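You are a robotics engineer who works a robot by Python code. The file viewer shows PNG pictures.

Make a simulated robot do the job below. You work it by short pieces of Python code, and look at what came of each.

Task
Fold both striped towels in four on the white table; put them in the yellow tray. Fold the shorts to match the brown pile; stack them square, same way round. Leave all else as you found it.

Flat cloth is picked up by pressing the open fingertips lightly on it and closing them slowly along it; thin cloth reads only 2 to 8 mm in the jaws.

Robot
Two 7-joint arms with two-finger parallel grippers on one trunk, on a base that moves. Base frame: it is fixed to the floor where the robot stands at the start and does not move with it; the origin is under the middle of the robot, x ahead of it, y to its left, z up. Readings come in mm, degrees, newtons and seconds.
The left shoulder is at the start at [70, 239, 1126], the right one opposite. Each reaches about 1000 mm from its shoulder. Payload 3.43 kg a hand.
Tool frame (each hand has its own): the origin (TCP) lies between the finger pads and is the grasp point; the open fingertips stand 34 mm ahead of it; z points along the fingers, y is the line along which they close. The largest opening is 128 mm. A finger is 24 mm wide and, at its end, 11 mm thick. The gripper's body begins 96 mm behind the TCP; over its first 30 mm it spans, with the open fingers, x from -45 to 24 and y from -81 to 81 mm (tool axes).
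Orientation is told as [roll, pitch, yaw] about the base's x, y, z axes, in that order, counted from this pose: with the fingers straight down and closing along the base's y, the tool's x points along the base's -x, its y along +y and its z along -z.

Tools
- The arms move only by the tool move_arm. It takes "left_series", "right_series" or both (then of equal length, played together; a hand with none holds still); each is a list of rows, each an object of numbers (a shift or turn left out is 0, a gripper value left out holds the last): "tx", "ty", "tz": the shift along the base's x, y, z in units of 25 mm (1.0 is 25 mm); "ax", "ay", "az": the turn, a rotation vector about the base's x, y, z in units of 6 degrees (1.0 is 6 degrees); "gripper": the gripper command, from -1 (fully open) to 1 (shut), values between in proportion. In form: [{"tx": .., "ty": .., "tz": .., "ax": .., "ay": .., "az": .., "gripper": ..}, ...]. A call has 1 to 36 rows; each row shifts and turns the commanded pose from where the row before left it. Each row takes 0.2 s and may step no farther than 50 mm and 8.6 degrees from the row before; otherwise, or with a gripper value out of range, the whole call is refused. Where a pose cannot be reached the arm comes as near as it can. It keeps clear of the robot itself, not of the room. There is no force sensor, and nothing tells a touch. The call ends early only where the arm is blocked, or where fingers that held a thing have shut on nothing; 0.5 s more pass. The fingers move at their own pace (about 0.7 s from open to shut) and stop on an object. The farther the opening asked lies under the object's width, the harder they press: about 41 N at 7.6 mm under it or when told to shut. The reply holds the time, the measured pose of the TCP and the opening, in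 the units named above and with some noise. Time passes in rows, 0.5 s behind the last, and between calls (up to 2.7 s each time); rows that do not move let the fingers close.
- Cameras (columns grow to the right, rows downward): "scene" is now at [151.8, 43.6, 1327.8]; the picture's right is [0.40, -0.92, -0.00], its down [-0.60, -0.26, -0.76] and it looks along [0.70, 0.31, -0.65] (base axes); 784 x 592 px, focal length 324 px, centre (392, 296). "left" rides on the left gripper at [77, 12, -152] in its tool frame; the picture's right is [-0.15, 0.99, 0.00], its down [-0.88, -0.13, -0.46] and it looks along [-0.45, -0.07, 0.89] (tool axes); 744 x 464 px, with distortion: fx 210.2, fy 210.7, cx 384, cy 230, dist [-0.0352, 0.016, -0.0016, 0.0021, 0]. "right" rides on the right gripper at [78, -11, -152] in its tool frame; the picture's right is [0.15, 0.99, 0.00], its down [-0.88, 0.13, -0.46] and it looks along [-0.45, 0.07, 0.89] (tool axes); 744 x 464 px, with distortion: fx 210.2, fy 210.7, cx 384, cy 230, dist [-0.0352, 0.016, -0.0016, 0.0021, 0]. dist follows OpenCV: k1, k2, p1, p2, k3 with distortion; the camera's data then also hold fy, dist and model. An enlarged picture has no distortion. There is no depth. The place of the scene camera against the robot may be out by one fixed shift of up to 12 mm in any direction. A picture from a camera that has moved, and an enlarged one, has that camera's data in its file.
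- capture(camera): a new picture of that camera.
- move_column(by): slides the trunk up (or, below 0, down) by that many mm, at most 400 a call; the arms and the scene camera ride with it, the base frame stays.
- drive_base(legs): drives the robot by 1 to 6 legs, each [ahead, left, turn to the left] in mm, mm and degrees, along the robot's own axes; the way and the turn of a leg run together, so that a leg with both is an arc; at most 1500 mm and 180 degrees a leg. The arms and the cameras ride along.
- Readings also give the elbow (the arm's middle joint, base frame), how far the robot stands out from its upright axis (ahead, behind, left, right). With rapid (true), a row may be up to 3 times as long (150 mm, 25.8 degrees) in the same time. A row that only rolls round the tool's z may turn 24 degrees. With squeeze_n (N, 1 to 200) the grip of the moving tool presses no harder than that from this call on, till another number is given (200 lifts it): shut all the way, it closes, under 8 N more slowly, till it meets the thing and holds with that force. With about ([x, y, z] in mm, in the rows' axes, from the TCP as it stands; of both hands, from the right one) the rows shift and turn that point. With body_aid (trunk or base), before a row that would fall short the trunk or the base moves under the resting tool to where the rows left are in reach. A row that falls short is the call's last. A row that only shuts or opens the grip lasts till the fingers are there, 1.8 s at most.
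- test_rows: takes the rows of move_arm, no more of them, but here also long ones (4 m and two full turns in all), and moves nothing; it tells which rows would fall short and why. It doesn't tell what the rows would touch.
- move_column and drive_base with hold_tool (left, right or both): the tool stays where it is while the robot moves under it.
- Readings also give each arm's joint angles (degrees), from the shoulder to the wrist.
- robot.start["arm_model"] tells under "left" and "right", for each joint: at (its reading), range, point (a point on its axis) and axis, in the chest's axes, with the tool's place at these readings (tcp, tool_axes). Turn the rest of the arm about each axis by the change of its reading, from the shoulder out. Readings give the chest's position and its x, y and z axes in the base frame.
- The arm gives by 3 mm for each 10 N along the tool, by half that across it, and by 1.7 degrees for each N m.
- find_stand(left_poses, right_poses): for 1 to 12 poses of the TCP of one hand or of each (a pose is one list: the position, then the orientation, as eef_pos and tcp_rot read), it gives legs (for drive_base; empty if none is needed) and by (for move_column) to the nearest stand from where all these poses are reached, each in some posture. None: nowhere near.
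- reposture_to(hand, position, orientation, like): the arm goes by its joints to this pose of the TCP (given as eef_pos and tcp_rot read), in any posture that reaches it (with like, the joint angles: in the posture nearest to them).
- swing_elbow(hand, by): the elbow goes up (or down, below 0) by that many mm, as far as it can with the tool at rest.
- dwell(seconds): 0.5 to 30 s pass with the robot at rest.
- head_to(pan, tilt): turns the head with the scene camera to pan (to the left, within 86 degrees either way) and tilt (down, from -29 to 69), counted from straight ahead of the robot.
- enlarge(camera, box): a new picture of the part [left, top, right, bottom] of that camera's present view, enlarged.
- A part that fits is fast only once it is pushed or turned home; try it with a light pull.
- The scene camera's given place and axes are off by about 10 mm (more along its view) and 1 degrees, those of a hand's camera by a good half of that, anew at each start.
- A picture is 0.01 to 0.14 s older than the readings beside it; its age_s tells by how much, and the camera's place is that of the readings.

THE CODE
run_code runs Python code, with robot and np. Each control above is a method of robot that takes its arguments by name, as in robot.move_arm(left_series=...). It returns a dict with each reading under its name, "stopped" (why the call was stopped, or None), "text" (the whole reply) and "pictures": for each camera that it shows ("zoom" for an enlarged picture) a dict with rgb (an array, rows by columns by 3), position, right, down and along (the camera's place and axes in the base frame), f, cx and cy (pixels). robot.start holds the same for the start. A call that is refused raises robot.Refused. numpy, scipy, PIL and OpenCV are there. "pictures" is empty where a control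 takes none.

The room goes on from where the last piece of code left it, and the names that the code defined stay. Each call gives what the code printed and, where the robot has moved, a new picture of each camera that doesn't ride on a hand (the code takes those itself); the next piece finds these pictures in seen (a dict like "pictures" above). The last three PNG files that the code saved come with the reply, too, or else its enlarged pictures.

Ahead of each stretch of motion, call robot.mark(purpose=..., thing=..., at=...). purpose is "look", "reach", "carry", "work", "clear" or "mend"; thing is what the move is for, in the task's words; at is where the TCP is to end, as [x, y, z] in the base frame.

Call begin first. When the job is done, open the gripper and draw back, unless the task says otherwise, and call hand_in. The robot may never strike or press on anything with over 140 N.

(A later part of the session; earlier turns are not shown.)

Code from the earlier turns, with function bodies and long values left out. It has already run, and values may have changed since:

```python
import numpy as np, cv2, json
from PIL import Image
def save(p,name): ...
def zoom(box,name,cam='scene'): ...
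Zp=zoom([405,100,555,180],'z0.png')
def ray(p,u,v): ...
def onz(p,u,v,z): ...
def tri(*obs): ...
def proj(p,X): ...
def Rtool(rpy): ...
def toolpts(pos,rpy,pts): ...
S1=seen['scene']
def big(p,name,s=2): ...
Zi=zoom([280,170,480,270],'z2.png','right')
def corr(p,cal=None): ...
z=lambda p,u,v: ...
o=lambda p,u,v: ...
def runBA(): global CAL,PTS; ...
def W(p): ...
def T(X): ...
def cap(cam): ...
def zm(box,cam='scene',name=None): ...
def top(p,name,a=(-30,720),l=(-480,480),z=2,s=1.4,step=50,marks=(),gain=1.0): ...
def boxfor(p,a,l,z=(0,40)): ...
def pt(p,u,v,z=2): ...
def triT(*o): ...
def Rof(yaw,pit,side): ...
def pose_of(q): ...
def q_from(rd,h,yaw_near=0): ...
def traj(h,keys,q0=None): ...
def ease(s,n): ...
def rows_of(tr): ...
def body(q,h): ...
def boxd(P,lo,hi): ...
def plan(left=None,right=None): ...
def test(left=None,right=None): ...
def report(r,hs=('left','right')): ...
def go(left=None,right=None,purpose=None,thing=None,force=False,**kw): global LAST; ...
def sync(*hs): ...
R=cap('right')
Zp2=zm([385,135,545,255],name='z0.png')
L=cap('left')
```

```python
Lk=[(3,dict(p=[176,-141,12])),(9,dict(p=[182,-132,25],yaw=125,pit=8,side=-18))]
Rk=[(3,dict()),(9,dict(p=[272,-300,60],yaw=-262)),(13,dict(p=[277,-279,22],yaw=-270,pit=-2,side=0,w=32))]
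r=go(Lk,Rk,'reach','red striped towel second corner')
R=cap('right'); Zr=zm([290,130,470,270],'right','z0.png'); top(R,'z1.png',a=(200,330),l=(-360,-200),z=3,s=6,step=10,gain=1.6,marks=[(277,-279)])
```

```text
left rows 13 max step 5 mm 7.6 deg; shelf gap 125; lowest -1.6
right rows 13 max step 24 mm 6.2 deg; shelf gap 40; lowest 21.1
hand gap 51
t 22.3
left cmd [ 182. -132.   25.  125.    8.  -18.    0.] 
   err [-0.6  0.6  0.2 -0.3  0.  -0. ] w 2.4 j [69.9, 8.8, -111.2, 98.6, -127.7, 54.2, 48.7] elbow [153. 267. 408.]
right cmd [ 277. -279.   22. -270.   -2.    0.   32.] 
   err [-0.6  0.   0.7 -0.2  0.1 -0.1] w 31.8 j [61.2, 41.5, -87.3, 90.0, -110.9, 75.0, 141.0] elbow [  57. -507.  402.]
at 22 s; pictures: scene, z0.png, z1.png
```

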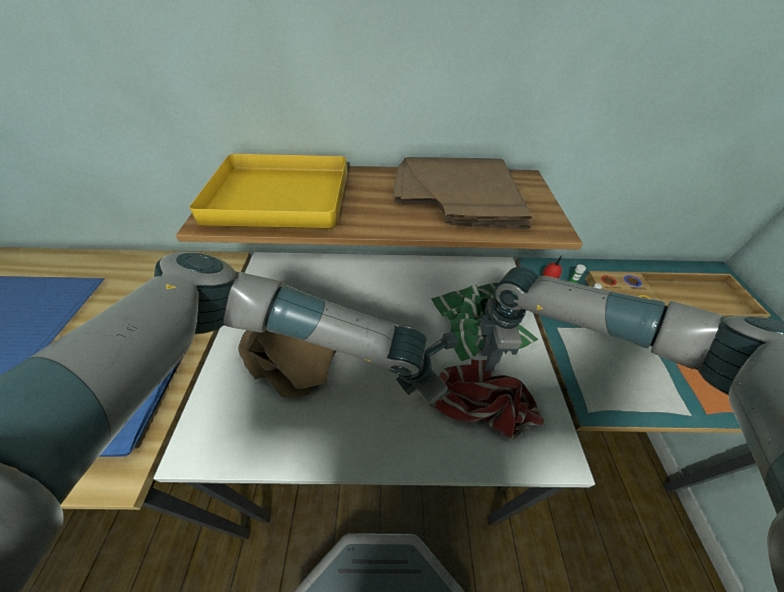

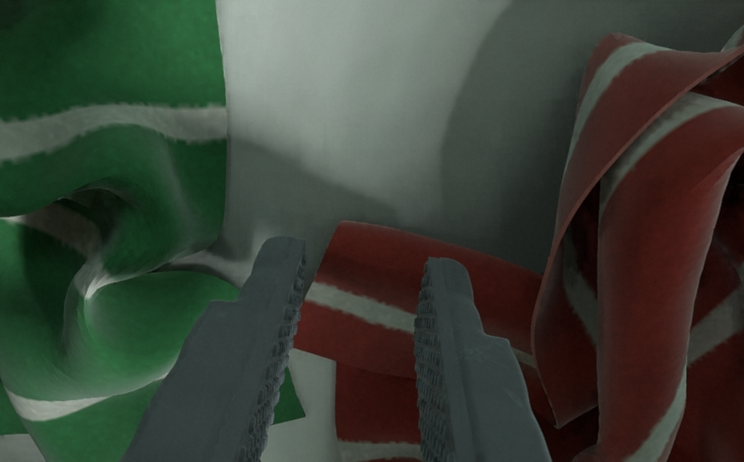

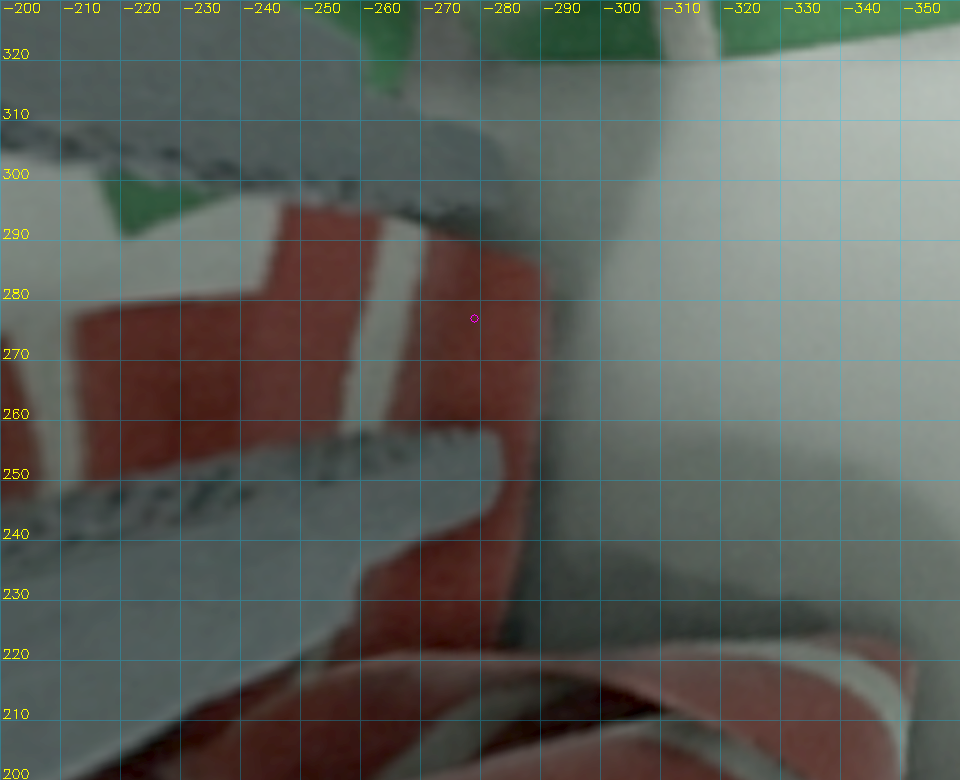

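```python
r=go(right=[(3,dict(p=[282,-265,6],w=27)),(5,dict(z=-0.8)),(6,dict()),(10,dict(a=275.5,w=14)),(11,dict(a=270,w=0)),(13,dict())],purpose='reach',thing='red striped towel second corner')
R=cap('right'); Zr=zm([290,130,470,270],'right','z0.png')
```

```text
right rows 13 max step 10 mm 0.0 deg; shelf gap 35; lowest -1.7
hand gap 44
t 25.3
right cmd [ 270.  -265.    -0.8 -270.    -2.     0.     0. ] 
   err [ 0.9  0.8  3.1 -0.3  0.1 -0.2] w 5.2 j [59.4, 39.6, -87.7, 88.8, -112.6, 73.9, 142.4] elbow [  58. -496.  388.]
at 25 s; pictures: scene, z0.png
```

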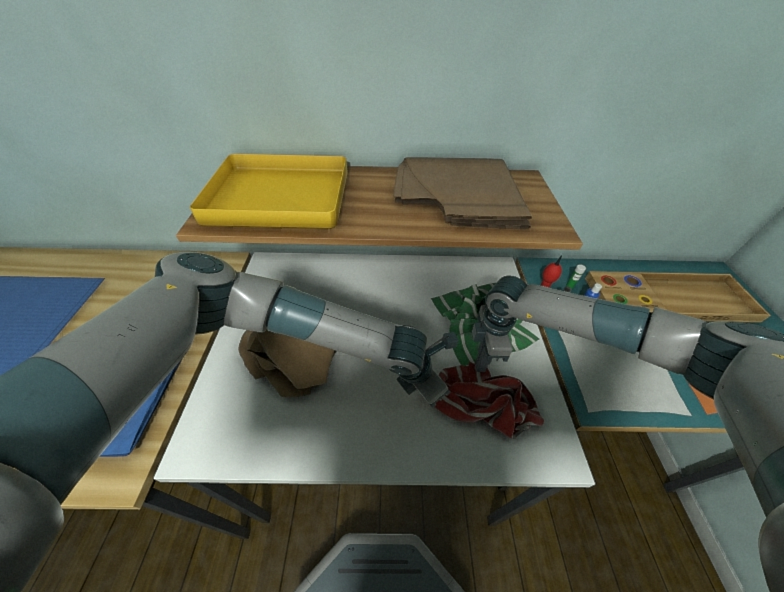

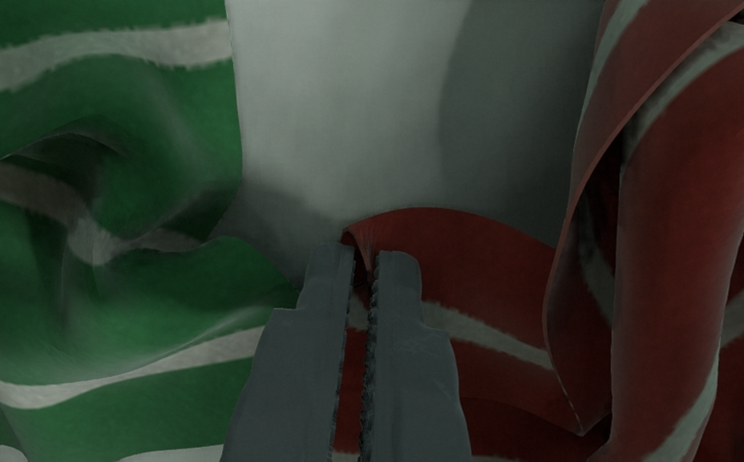

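```python
r=go(right=[(5,dict(p=[255,-280,45],yaw=-255,pit=0))],purpose='carry',thing='red striped towel')
R=cap('right'); Zr=zm([270,110,490,290],'right','z0.png'); L=cap('left'); big(L,'l.png'); Zs_=zm([420,330,560,440],name='z1.png')
```

```text
right rows 5 max step 15 mm 4.5 deg; shelf gap 47; lowest -1.2
hand gap 46
t 26.9
right cmd [ 255. -280.   45. -255.    0.    0.    0.] 
   err [ 0.3  0.6  0.8 -0.3 -0.1 -0.2] w 1.8 j [63.3, 45.0, -89.4, 98.3, -112.1, 75.1, 131.6] elbow [  47. -527.  418.]
at 27 s; pictures: scene, z0.png, l.png, z1.png
```

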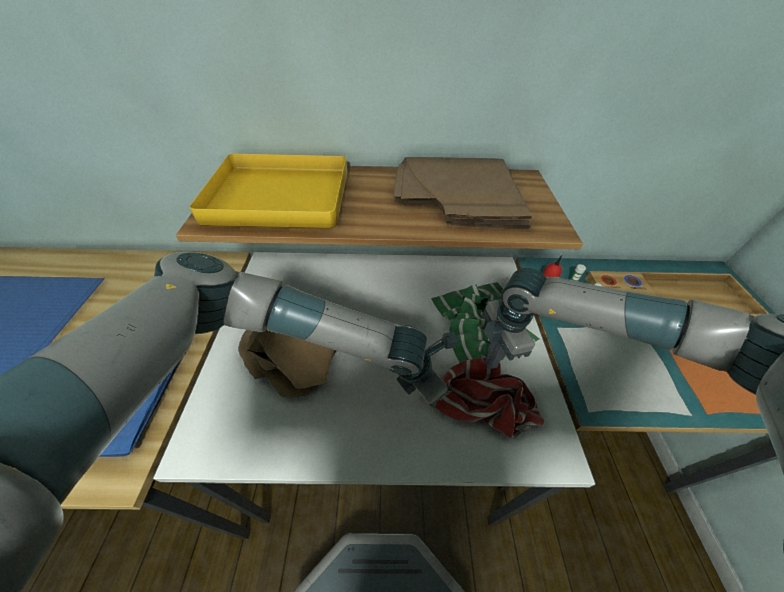

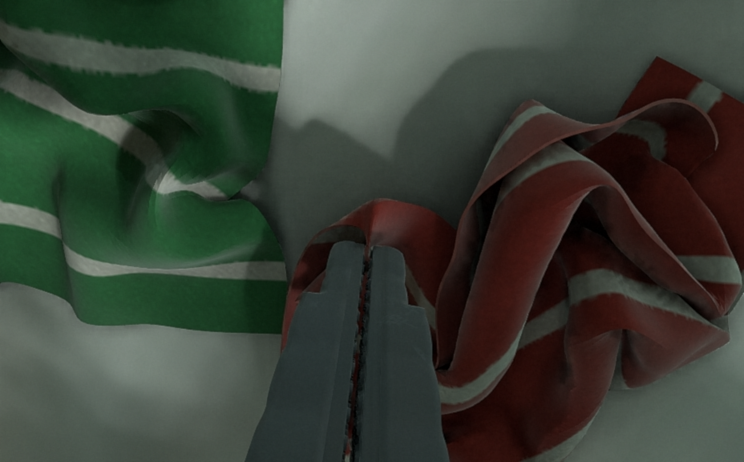

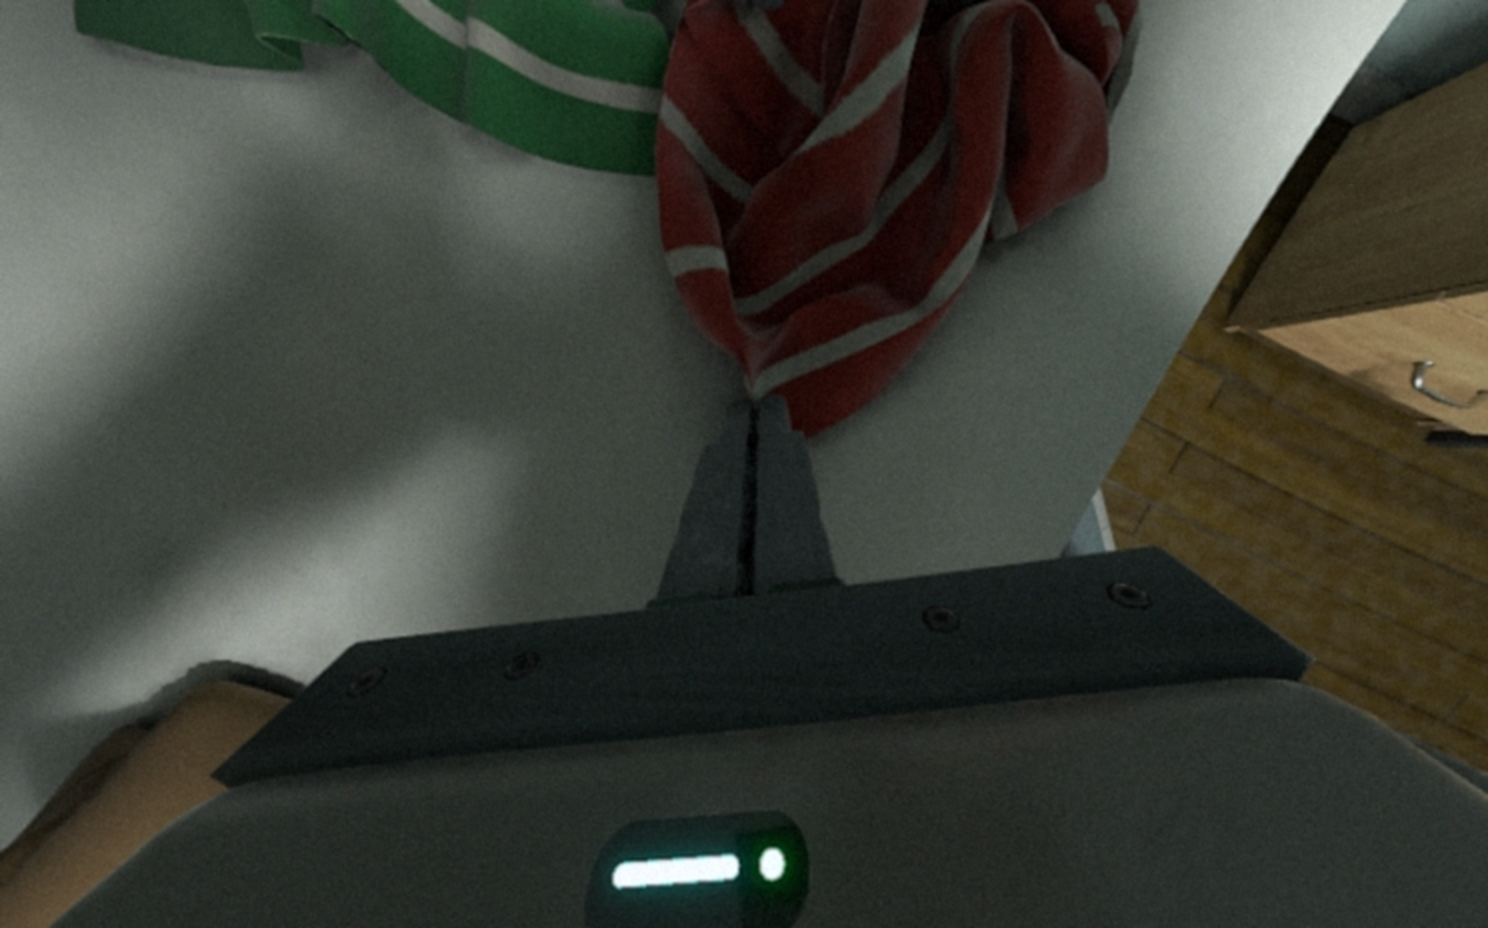

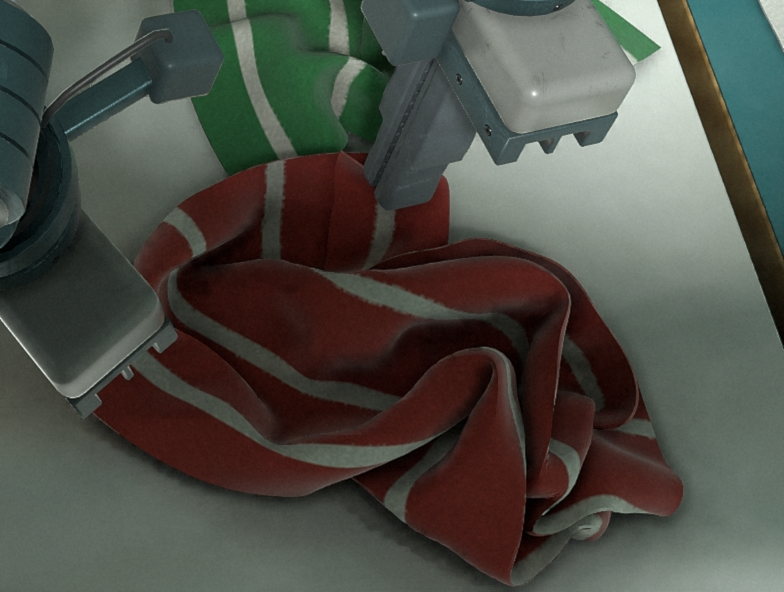

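```python
Lk=[(8,dict(p=[170,-90,130],yaw=110,pit=5,side=-20)),(22,dict(p=[150,45,400],yaw=90,pit=10,side=-20))]
Rk=[(8,dict(p=[205,-275,140],yaw=-195,pit=0,side=8)),(22,dict(p=[150,-185,400],yaw=-90,pit=10,side=20))]
tr,ser,ok=plan(Lk,Rk); print(np.linalg.norm(tr['left'][:,:3]-tr['right'][:,:3],axis=1).round()); print(robot.test_rows(**ser)['text'])
```

```text
left rows 22 max step 26 mm 2.0 deg; shelf gap 144; lowest 20.3
right rows 22 max step 24 mm 7.8 deg; shelf gap 55; lowest 45.0
hand gap 66
[166. 167. 169. 171. 173. 176. 180. 184. 189. 193. 197. 201. 205. 208.
 211. 214. 216. 219. 221. 223. 225. 228. 230.]
every row is in reach
at 27 s; pictures: scene
```

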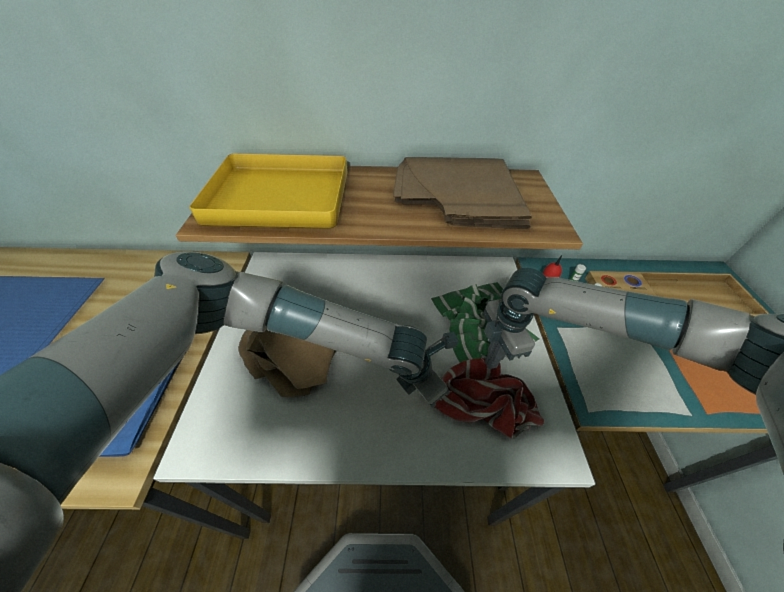

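```python
trs=tr
r=go(trs['left'][:11],trs['right'][:11],'carry','red striped towel')
R=cap('right'); L=cap('left'); save(L,'l.png'); save(R,'r.png'); Zs_=zm([380,290,560,440],name='z1.png')
```

```text
left rows 10 max step 18 mm 2.0 deg; shelf gap 144; lowest 20.3
right rows 10 max step 16 mm 7.6 deg; shelf gap 55; lowest 45.0
hand gap 66
t 29.6
left cmd [167.1 -75.8 161.8 106.8   5.1 -20.    0. ] 
   err [ 0.1 -0.2  0.1 -0.1 -0.1 -0.2] w 2.4 j [85.5, 18.6, -109.7, 116.7, -114.4, 54.6, 32.2] elbow [169. 339. 520.]
right cmd [ 195.3 -270.9  169.7 -180.     0.3    9.8    0. ] 
   err [-0.1  1.1  0.8 -0.2  0.2  0.1] w 1.8 j [73.7, 57.6, -89.8, 118.3, -100.0, 73.3, 60.9] elbow [   2. -592.  492.]
at 30 s; pictures: scene, l.png, r.png, z1.png
```

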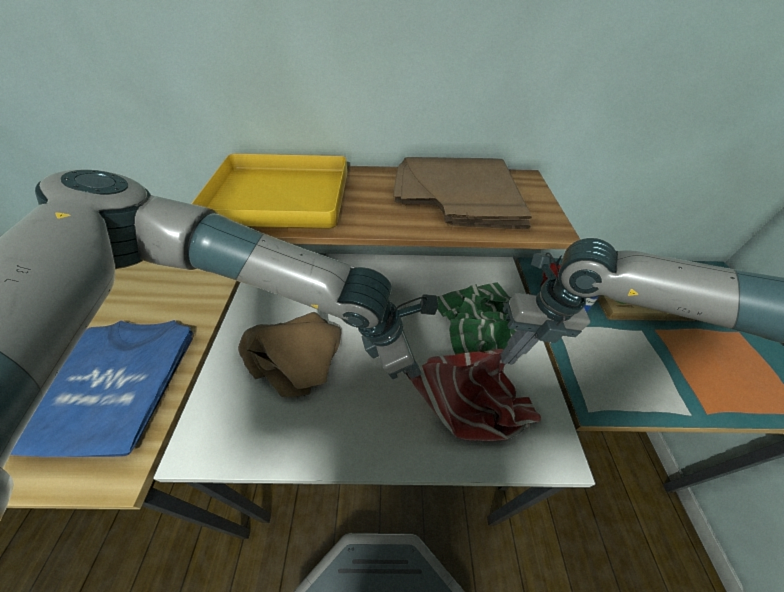

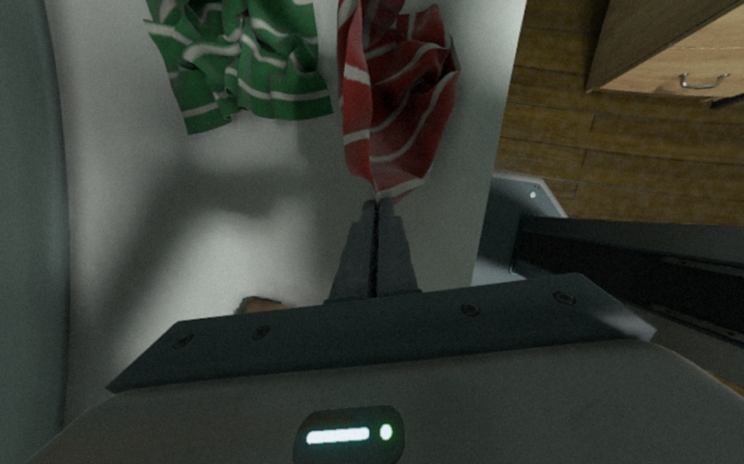

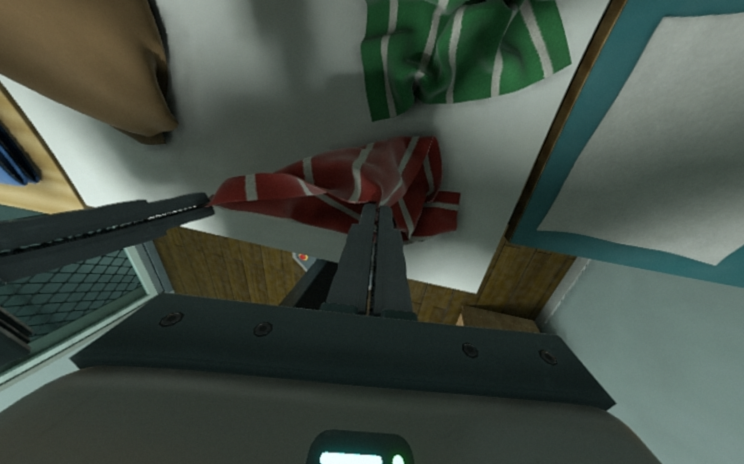

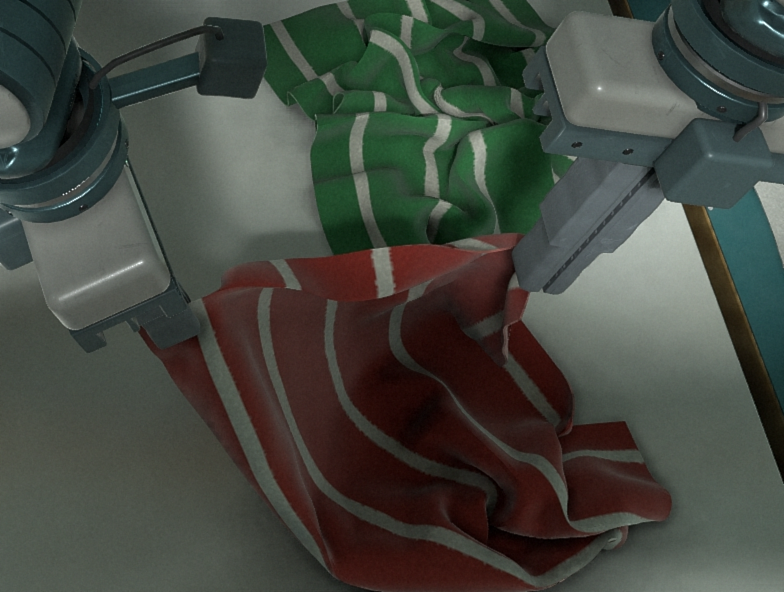

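```python
Lk=[(13,dict(p=[150,52,430],yaw=90,pit=10,side=-20))]
Rk=[(13,dict(p=[150,-192,430],yaw=-90,pit=10,side=20))]
r=go(Lk,Rk,'carry','red striped towel')
R=cap('right'); L=cap('left'); save(L,'l.png'); save(R,'r.png'); Zs_=zm([280,230,580,480],name='z1.png')
```

```text
left rows 13 max step 26 mm 1.6 deg; shelf gap 144; lowest 157.4
right rows 13 max step 24 mm 8.1 deg; shelf gap 83; lowest 167.7
hand gap 91
t 33.2
left cmd [150.  52. 430.  90.  10. -20.   0.] 
   err [ 0.9  0.3  0.7 -0.1 -0.3 -0.1] w 2.4 j [115.7, 39.9, -98.4, 132.9, -80.9, 63.1, 3.3] elbow [ 72. 482. 712.]
right cmd [ 150. -192.  430.  -90.   10.   20.    0.] 
   err [ 0.3  2.1  0.9 -0.4 -0.2  0.3] w 1.8 j [95.4, 58.3, -73.3, 134.6, -78.5, 81.0, -11.2] elbow [   5. -596.  598.]
at 34 s; pictures: scene, l.png, r.png, z1.png
```

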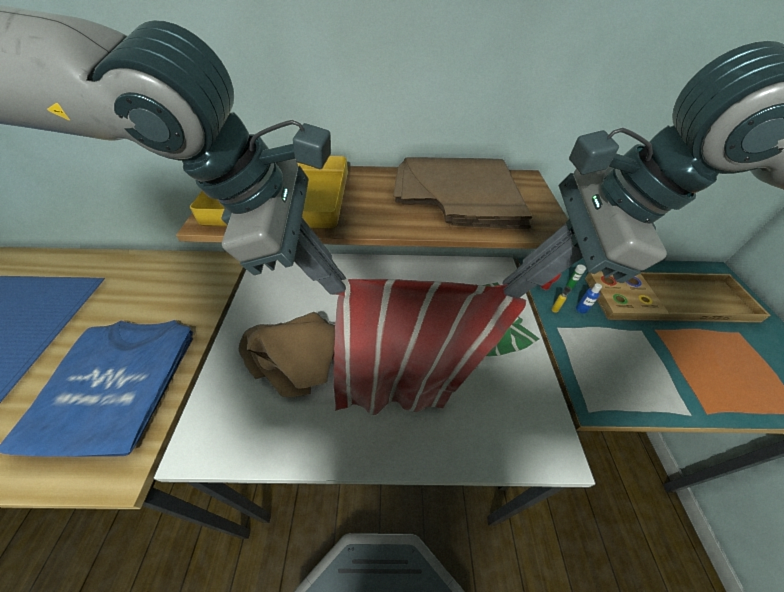

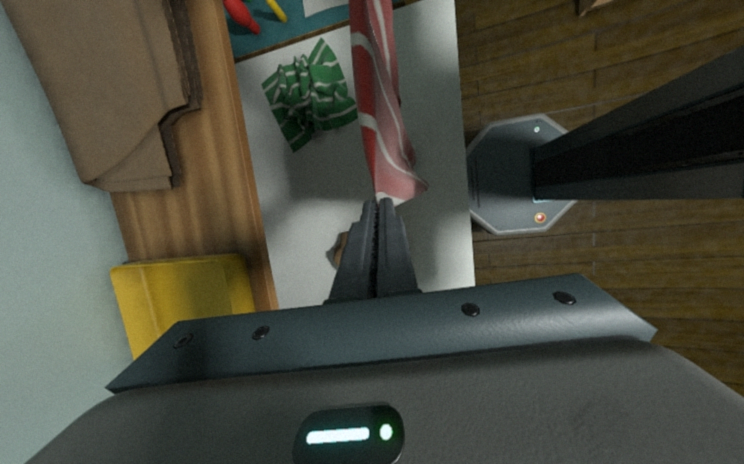

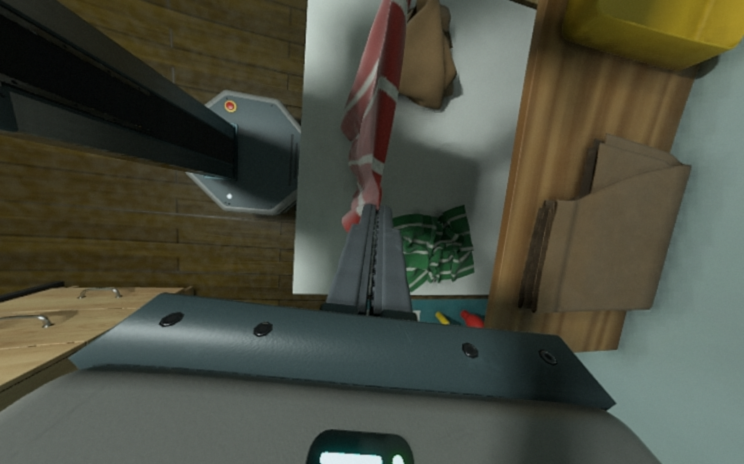

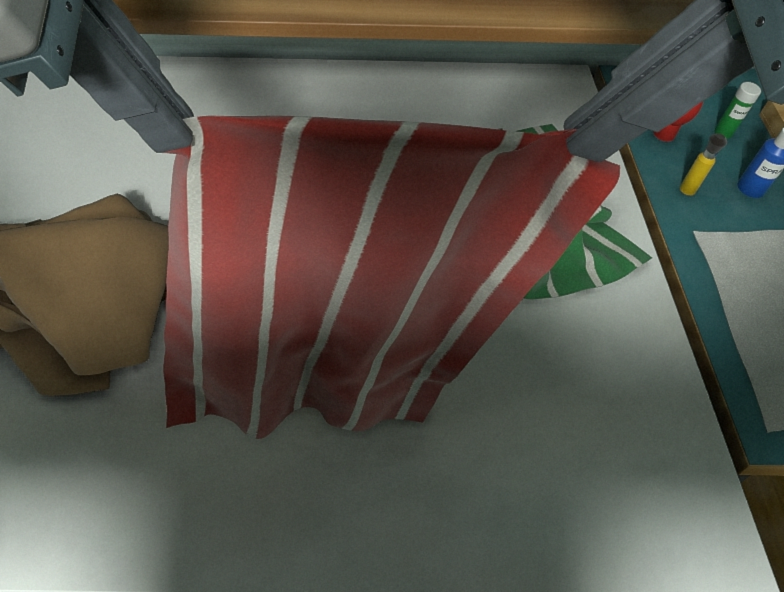

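```python
PileL,PileR,PileS=L,R,cap('scene')
PileRz=zm([500,110,720,340],'right','z0.png'); PileLz=zm([0,0,240,220],'left','z1.png')
def both(path,lc,half,side=20,ofs=(0,0)):
    Lk=[(t,dict(p=[a+ofs[0],lc+half,z],pit=pit,side=-side)) for t,a,z,pit in path]
    Rk=[(t,dict(p=[a+ofs[1],lc-half,z],pit=pit,side=side)) for t,a,z,pit in path]
    return Lk,Rk
Lk,Rk=both([(6,10,440,-10),(9,-45,410,-18),(12,-35,330,-12),(18,110,240,8),(24,250,185,26),(29,340,150,36)],-55,122)
tr,ser,ok=plan(Lk,Rk); print(robot.test_rows(**ser)['text'])
```

```text
left rows 29 max step 31 mm 3.7 deg; shelf gap 51; lowest 139.8
right rows 29 max step 31 mm 3.7 deg; shelf gap 51; lowest 139.8
hand gap 138
left hand would fall short: row 9, 10, 11, 12, 13 (row 9: joint 4 at its end (1 is at the shoulder); short by 17.0 mm and 1.0 degrees; another posture of the arm reaches the last pose; with body_aid the robot looks for a place from which the rows are in reach)
right hand would fall short: row 8, 9, 10, 11, 12, 13 (row 8: joint 4 at its end (1 is at the shoulder); short by 14.0 mm and 1.0 degrees; another posture of the arm reaches the last pose; with body_aid the robot looks for a place from which the rows are in reach)
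at 37 s; pictures: scene, z0.png, z1.png
```

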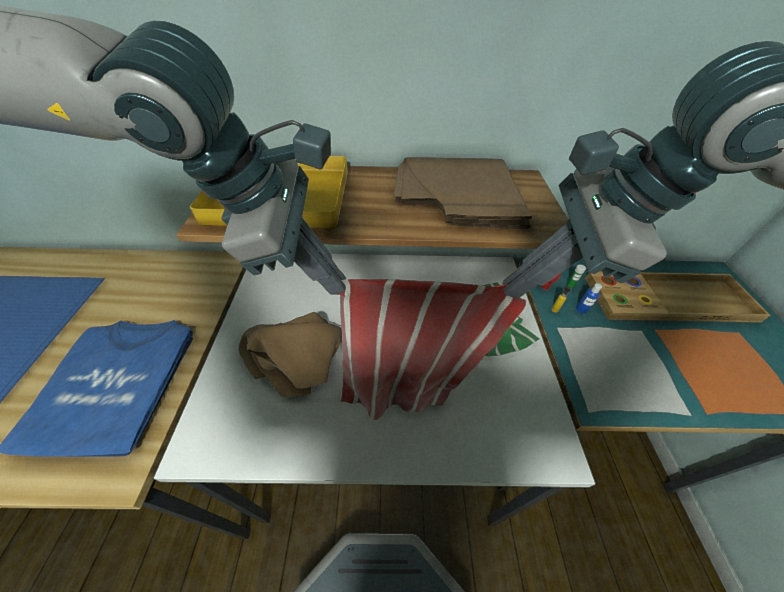

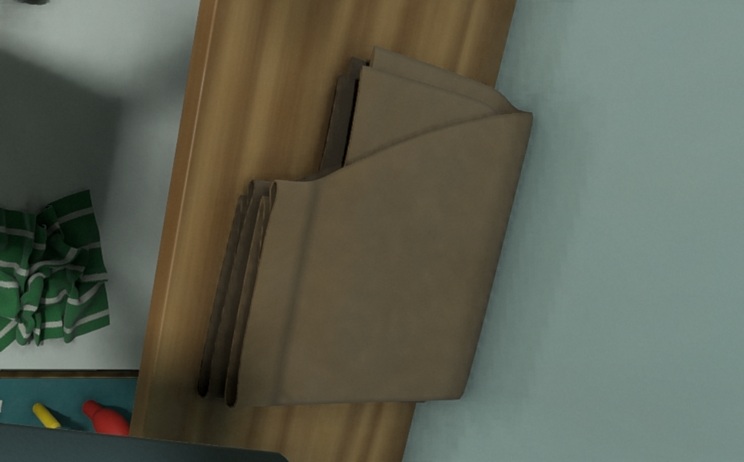

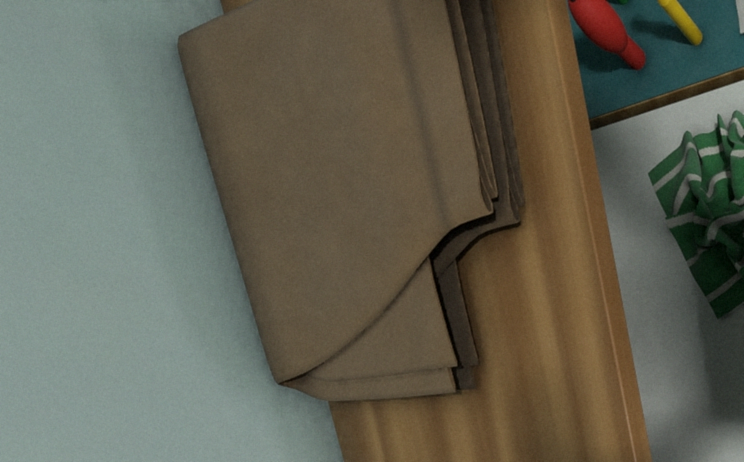

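```python
for n,o_ in dict(farL=((PileRz,532,112),(PileLz,278,383),(Zp2,96,114),(corr(Zp),150,187)),farR=((PileRz,462,398),(PileLz,179,38),(Zp2,580,123),(corr(Zp),648,217)),
   waistL=((PileRz,275,181),(PileLz,491,214),(Zp2,298,396),(corr(Zp),284,343)),waistR=((PileRz,231,406),(Zp2,715,404),(corr(Zp),729,378)),
   hemL1=((PileRz,362,66),(PileLz,456,366),(Zp2,77,314)),hemL2=((PileRz,375,46),(PileLz,455,392),(Zp2,40,303),(corr(Zp),51,287)),
   lowwaistL=((PileRz,251,180),(PileLz,520,223),(Zp2,291,431),(corr(Zp),277,381)),lowR=((PileRz,202,396),(Zp2,712,452),(corr(Zp),720,430))).items():
    print(n,triT(*o_))
Lk,Rk=both([(6,20,438,-16),(9,-25,415,-28),(12,-5,345,-20),(18,120,245,5),(24,250,185,25),(29,340,150,36)],-55,122)
tr,ser,ok=plan(Lk,Rk); print(robot.test_rows(**ser)['text'])
```

```text
farL (array([718.2, -56.1, 352.9]), [2.1, 0.8, 1.3, 1.5])
farR (array([ 719.6, -329.4,  353.9]), [3.2, 0.3, 2.0, 1.6])
waistL (array([ 456.7, -143.6,  346.4]), [1.1, 1.2, 1.4, 1.2])
waistR (array([ 454.1, -335.1,  347.8]), [0.9, 0.4, 0.9])
hemL1 (array([522.8, -43.2, 345.9]), [0.6, 1.0, 1.6])
hemL2 (array([536.9, -25.4, 342.3]), [1.8, 1.5, 1.3, 1.8])
lowwaistL (array([ 451.2, -142.7,  331. ]), [0.5, 1.4, 0.8, 1.7])
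lowR (array([ 442.2, -335.6,  329.9]), [1.3, 0.8, 0.5])
left rows 29 max step 27 mm 4.9 deg; shelf gap 51; lowest 139.8
right rows 29 max step 27 mm 4.9 deg; shelf gap 51; lowest 139.8
hand gap 138
every row is in reach
at 37 s; pictures: scene
```

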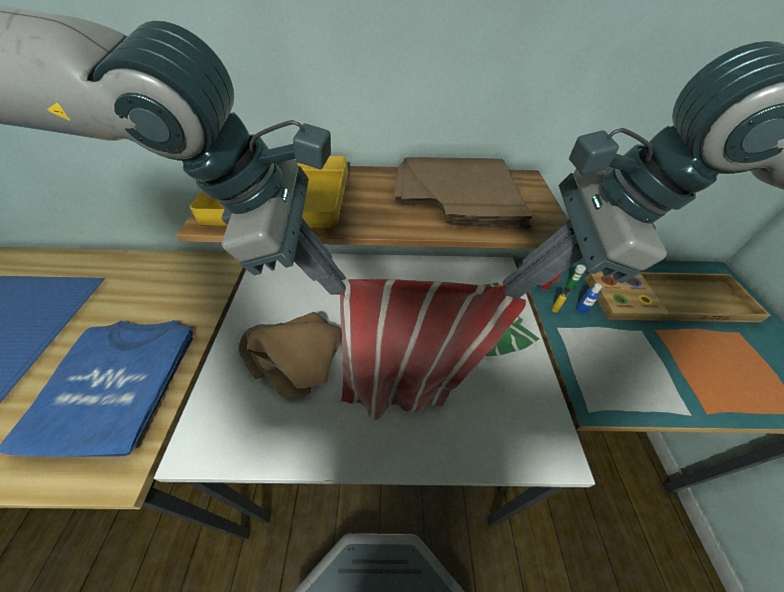

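```python
Lk,Rk=both([(6,20,432,-16),(9,-25,405,-28),(12,-5,335,-20),(18,115,240,5),(24,240,180,24),(29,325,150,34)],-55,122)
r=go(Lk,Rk,'work','red striped towel, laid flat on the white table')
S=cap('scene'); Zs_=zm([310,310,520,500],name='z0.png'); top(Zs_,'z1.png',a=(-30,380),l=(-260,150),s=2.4,gain=1.5)
R=cap('right'); L=cap('left'); Image.fromarray(np.vstack([L['rgb'],R['rgb']])).save('h.png')
```

```text
left rows 29 max step 26 mm 4.9 deg; shelf gap 60; lowest 140.1
right rows 29 max step 26 mm 4.9 deg; shelf gap 60; lowest 140.1
hand gap 139
t 43.5
left cmd [325.  67. 150.  90.  34. -20.   0.] 
   err [ 0.7  0.9  0.2 -0.7 -0.5 -0.3] w 2.4 j [79.5, 36.8, -110.6, 115.0, -150.2, 50.8, 13.4] elbow [109. 463. 488.]
right cmd [ 325. -177.  150.  -90.   34.   20.    0.] 
   err [-0.3  1.8  0.7 -0.  -0.4  0.3] w 1.8 j [61.4, 50.4, -86.4, 116.4, -143.3, 51.7, -10.8] elbow [  19. -558.  424.]
at 44 s; pictures: scene, z0.png, z1.png, h.png
```

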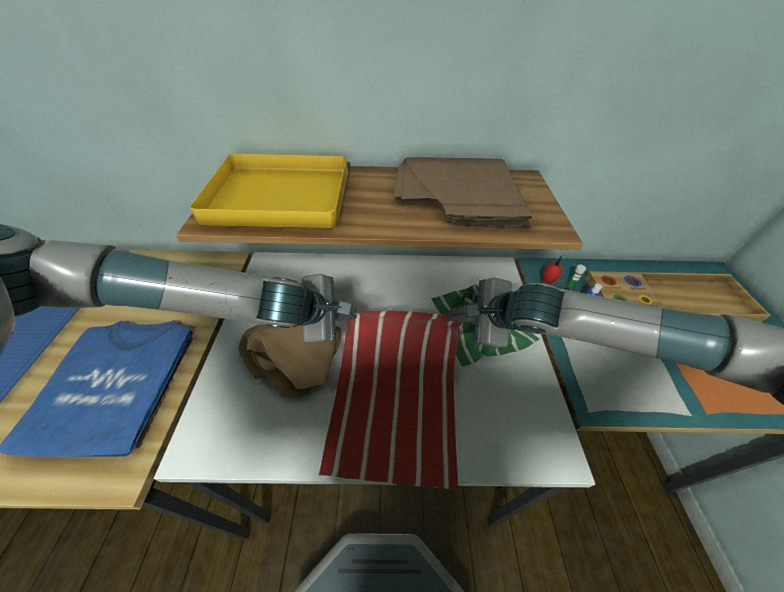

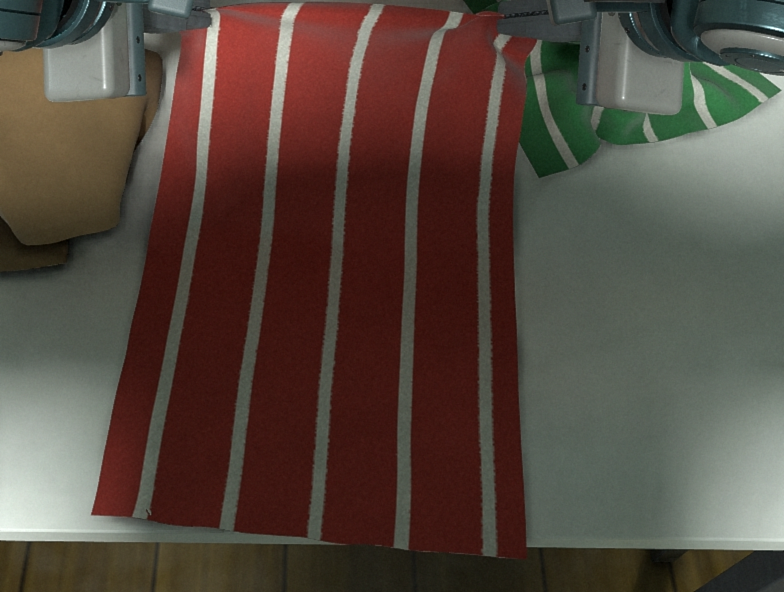

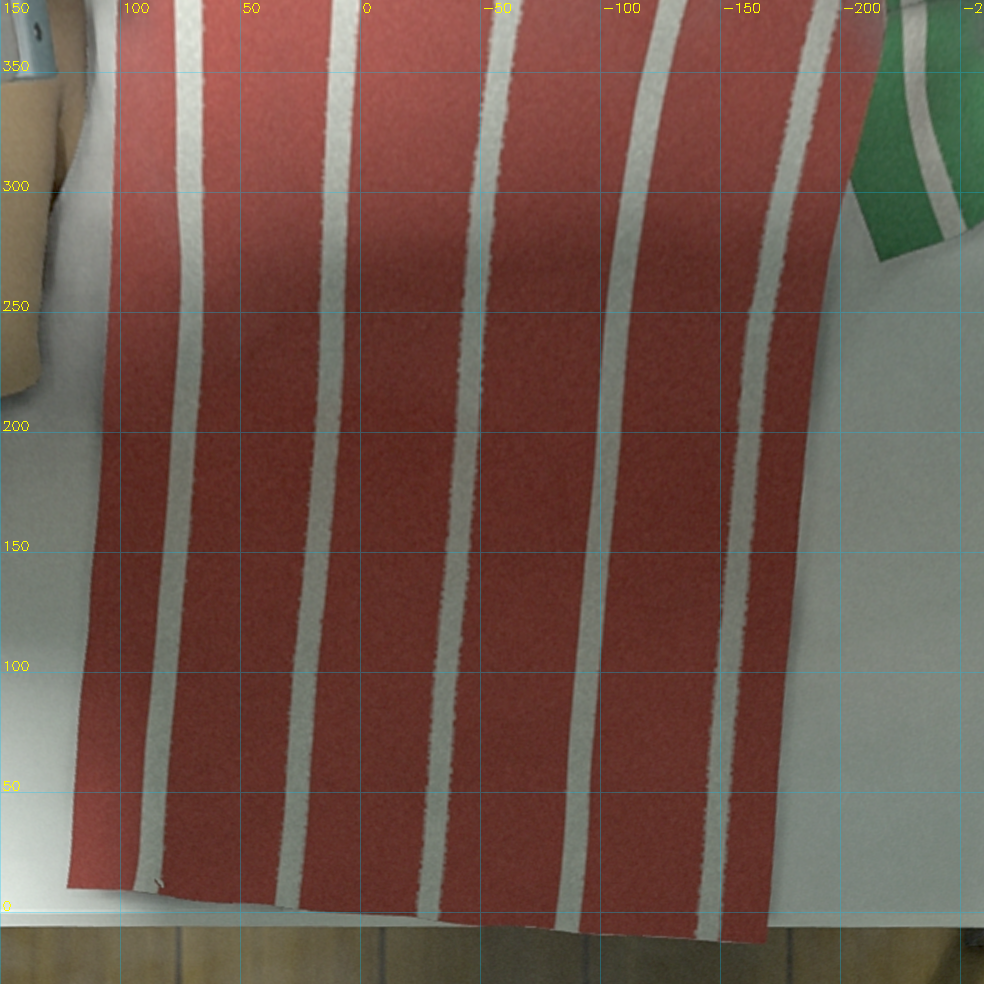

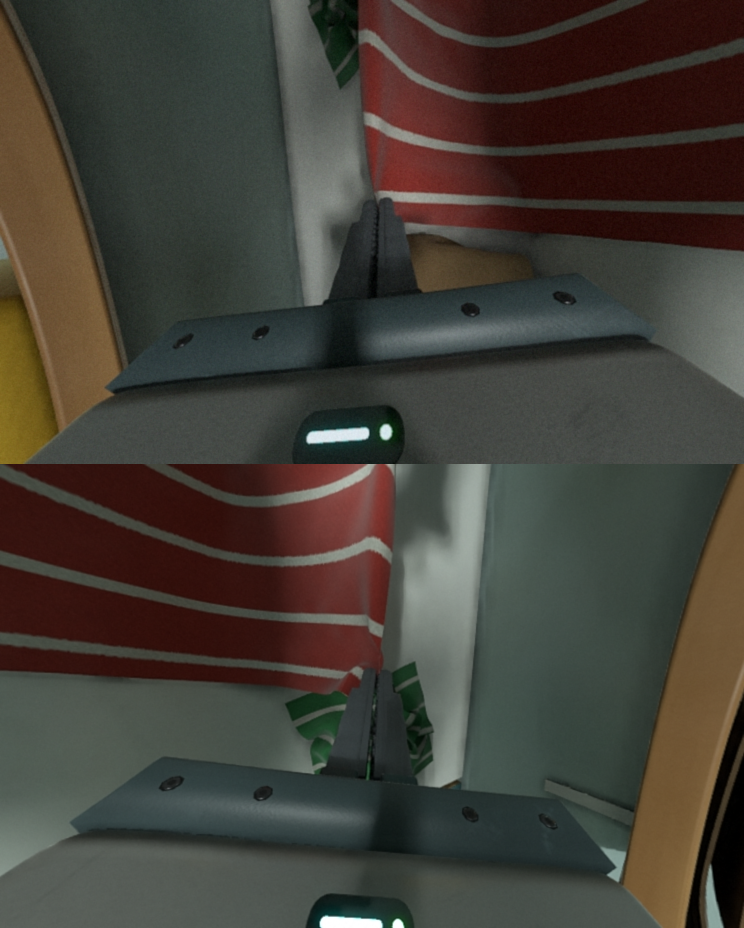

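```python
Lk=[(5,dict(p=[358,84,148],pit=38))]; Rk=[(5,dict(p=[378,-159,148],pit=42))]
r=go(Lk,Rk,'work','red striped towel, laid flat on the white table')
S=cap('scene'); Zs_=zm([310,310,520,500],name='z0.png'); top(Zs_,'z1.png',a=(-30,380),l=(-260,150),s=2.4,gain=1.5)
R=cap('right'); L=cap('left'); Image.fromarray(np.vstack([L['rgb'],R['rgb']])).save('h.png')
```

```text
left rows 5 max step 10 mm 1.2 deg; shelf gap 39; lowest 137.6
right rows 5 max step 16 mm 2.3 deg; shelf gap 31; lowest 137.1
hand gap 135
t 45.0
left cmd [358.  84. 148.  90.  38. -20.   0.] 
   err [ 0.1  0.9 -0.3 -0.5 -0.4 -0.1] w 2.4 j [78.7, 37.7, -110.6, 111.3, -154.8, 48.0, 13.7] elbow [104. 468. 484.]
right cmd [ 378. -159.  148.  -90.   42.   20.    0.] 
   err [-0.3  1.   0.4  0.  -0.4  0.2] w 1.8 j [59.0, 45.7, -84.7, 110.2, -153.8, 49.2, -7.9] elbow [  34. -531.  402.]
at 45 s; pictures: scene, z0.png, z1.png, h.png
```

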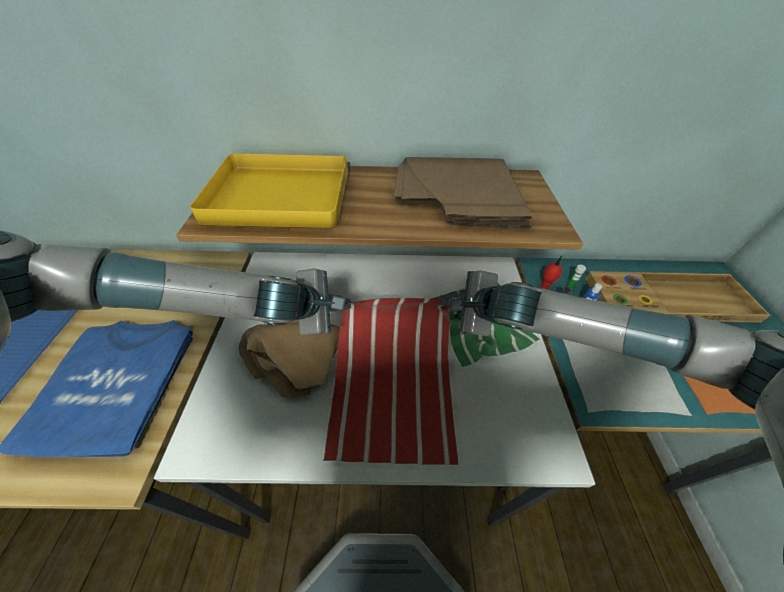

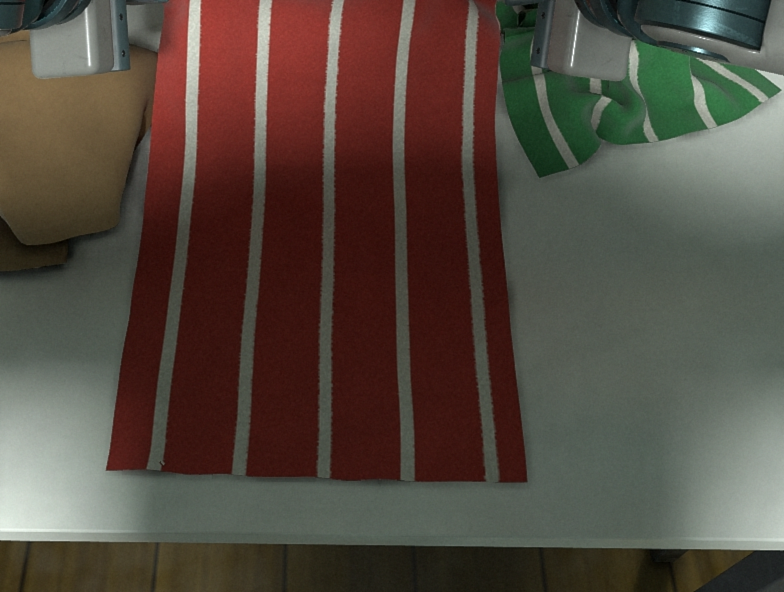

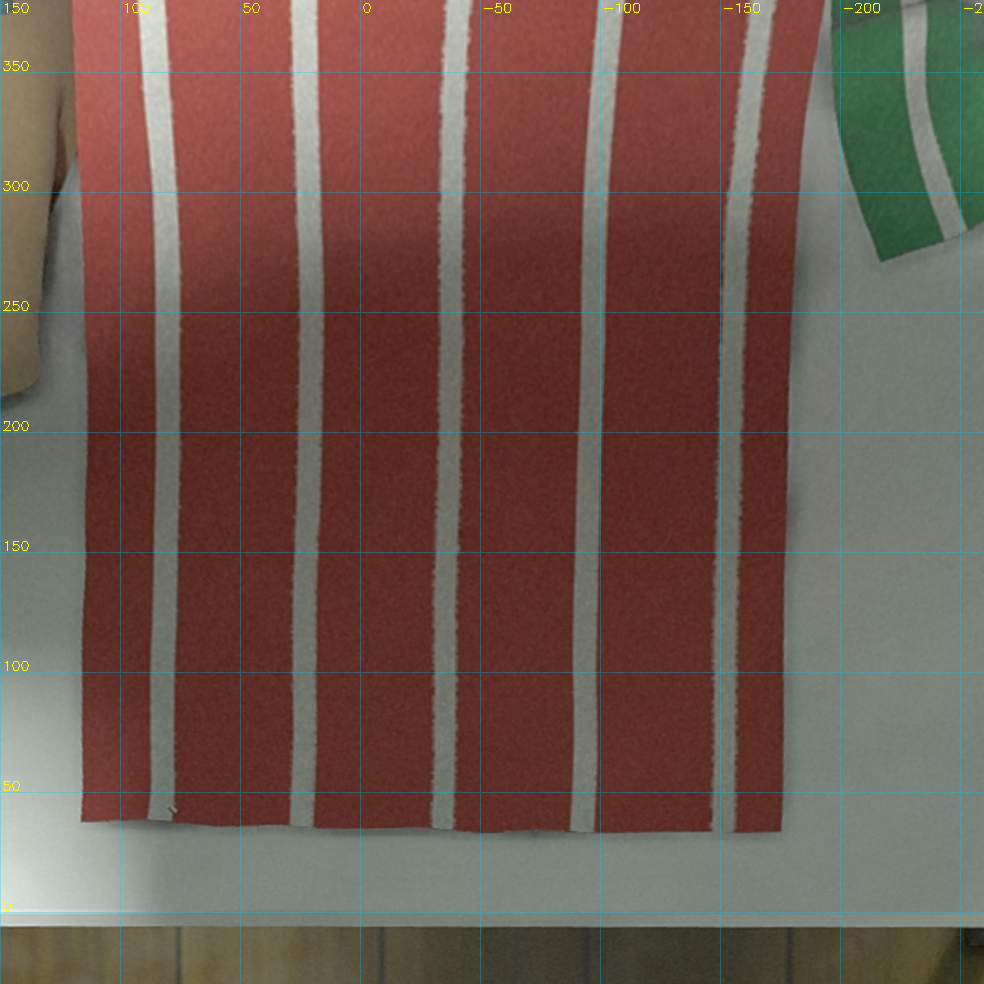

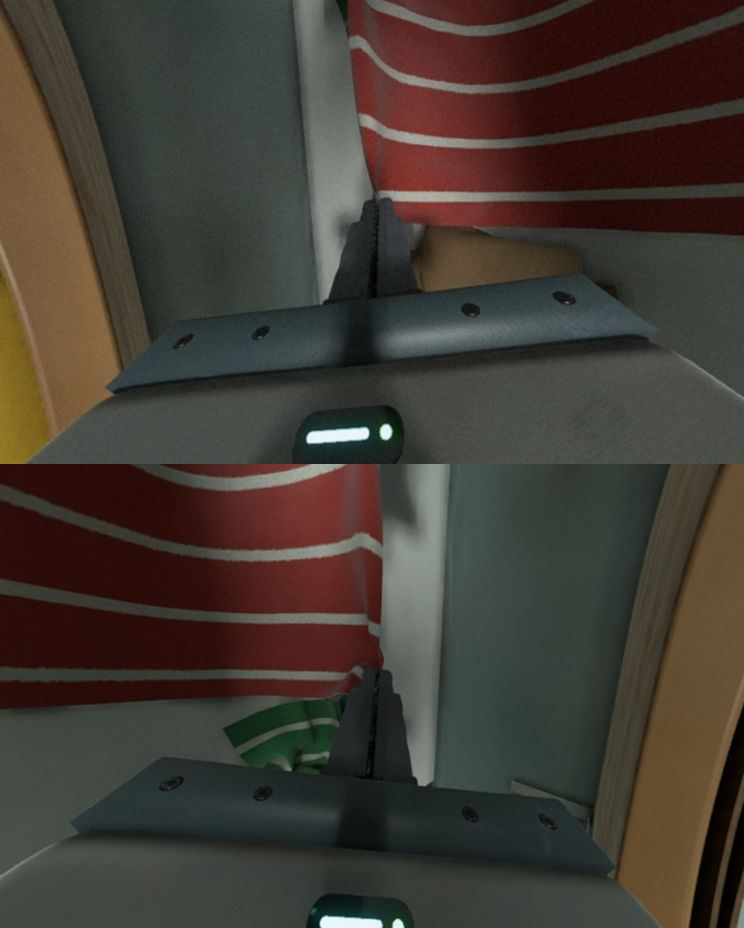

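```python
Lk=[(4,dict(p=[290,85,172],pit=32)),(7,dict(p=[232,86,157])),(10,dict(p=[178,86,113])),(13,dict(p=[125,87,60])),(16,dict(p=[92,87,28],pit=30))]
Rk=[(4,dict(p=[295,-158,190],pit=34)),(7,dict(p=[228,-157,174])),(10,dict(p=[166,-157,122])),(13,dict(p=[105,-156,62])),(16,dict(p=[70,-156,28],pit=30))]
tr,ser,ok=plan(Lk,Rk); t_=robot.test_rows(**ser)['text']; print(t_)
def look(a=(-30,380),l=(-260,150),s=2.4,gain=1.5,z=3,hands=True):
    global S,Zs_,L,R
    S=cap('scene'); Zs_=zm(boxfor(S,a,l),name='z0.png'); top(Zs_,'z1.png',a=a,l=l,s=s,gain=gain,z=z)
    R=cap('right'); L=cap('left')
    if hands: Image.fromarray(gam(np.vstack([L['rgb'],R['rgb']]),1.3)).save('h.png')
def gam(im,g): return (255*(im/255.)**(1/g)).astype('u1')
if 'every row' in t_:
    r=go(Lk,Rk,'work','red striped towel, first fold'); look()
```

```text
left rows 16 max step 27 mm 2.3 deg; shelf gap 39; lowest 18.7
right rows 16 max step 30 mm 3.0 deg; shelf gap 31; lowest 18.7
hand gap 135
left hand would fall short: row 12, 13, 14, 15 (row 12: joint 5 at its end (1 is at the shoulder); short by 17.0 mm and 0.0 degrees; another posture of the arm reaches the last pose; with body_aid the robot looks for a place from which the rows are in reach)
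at 45 s; pictures: scene
```

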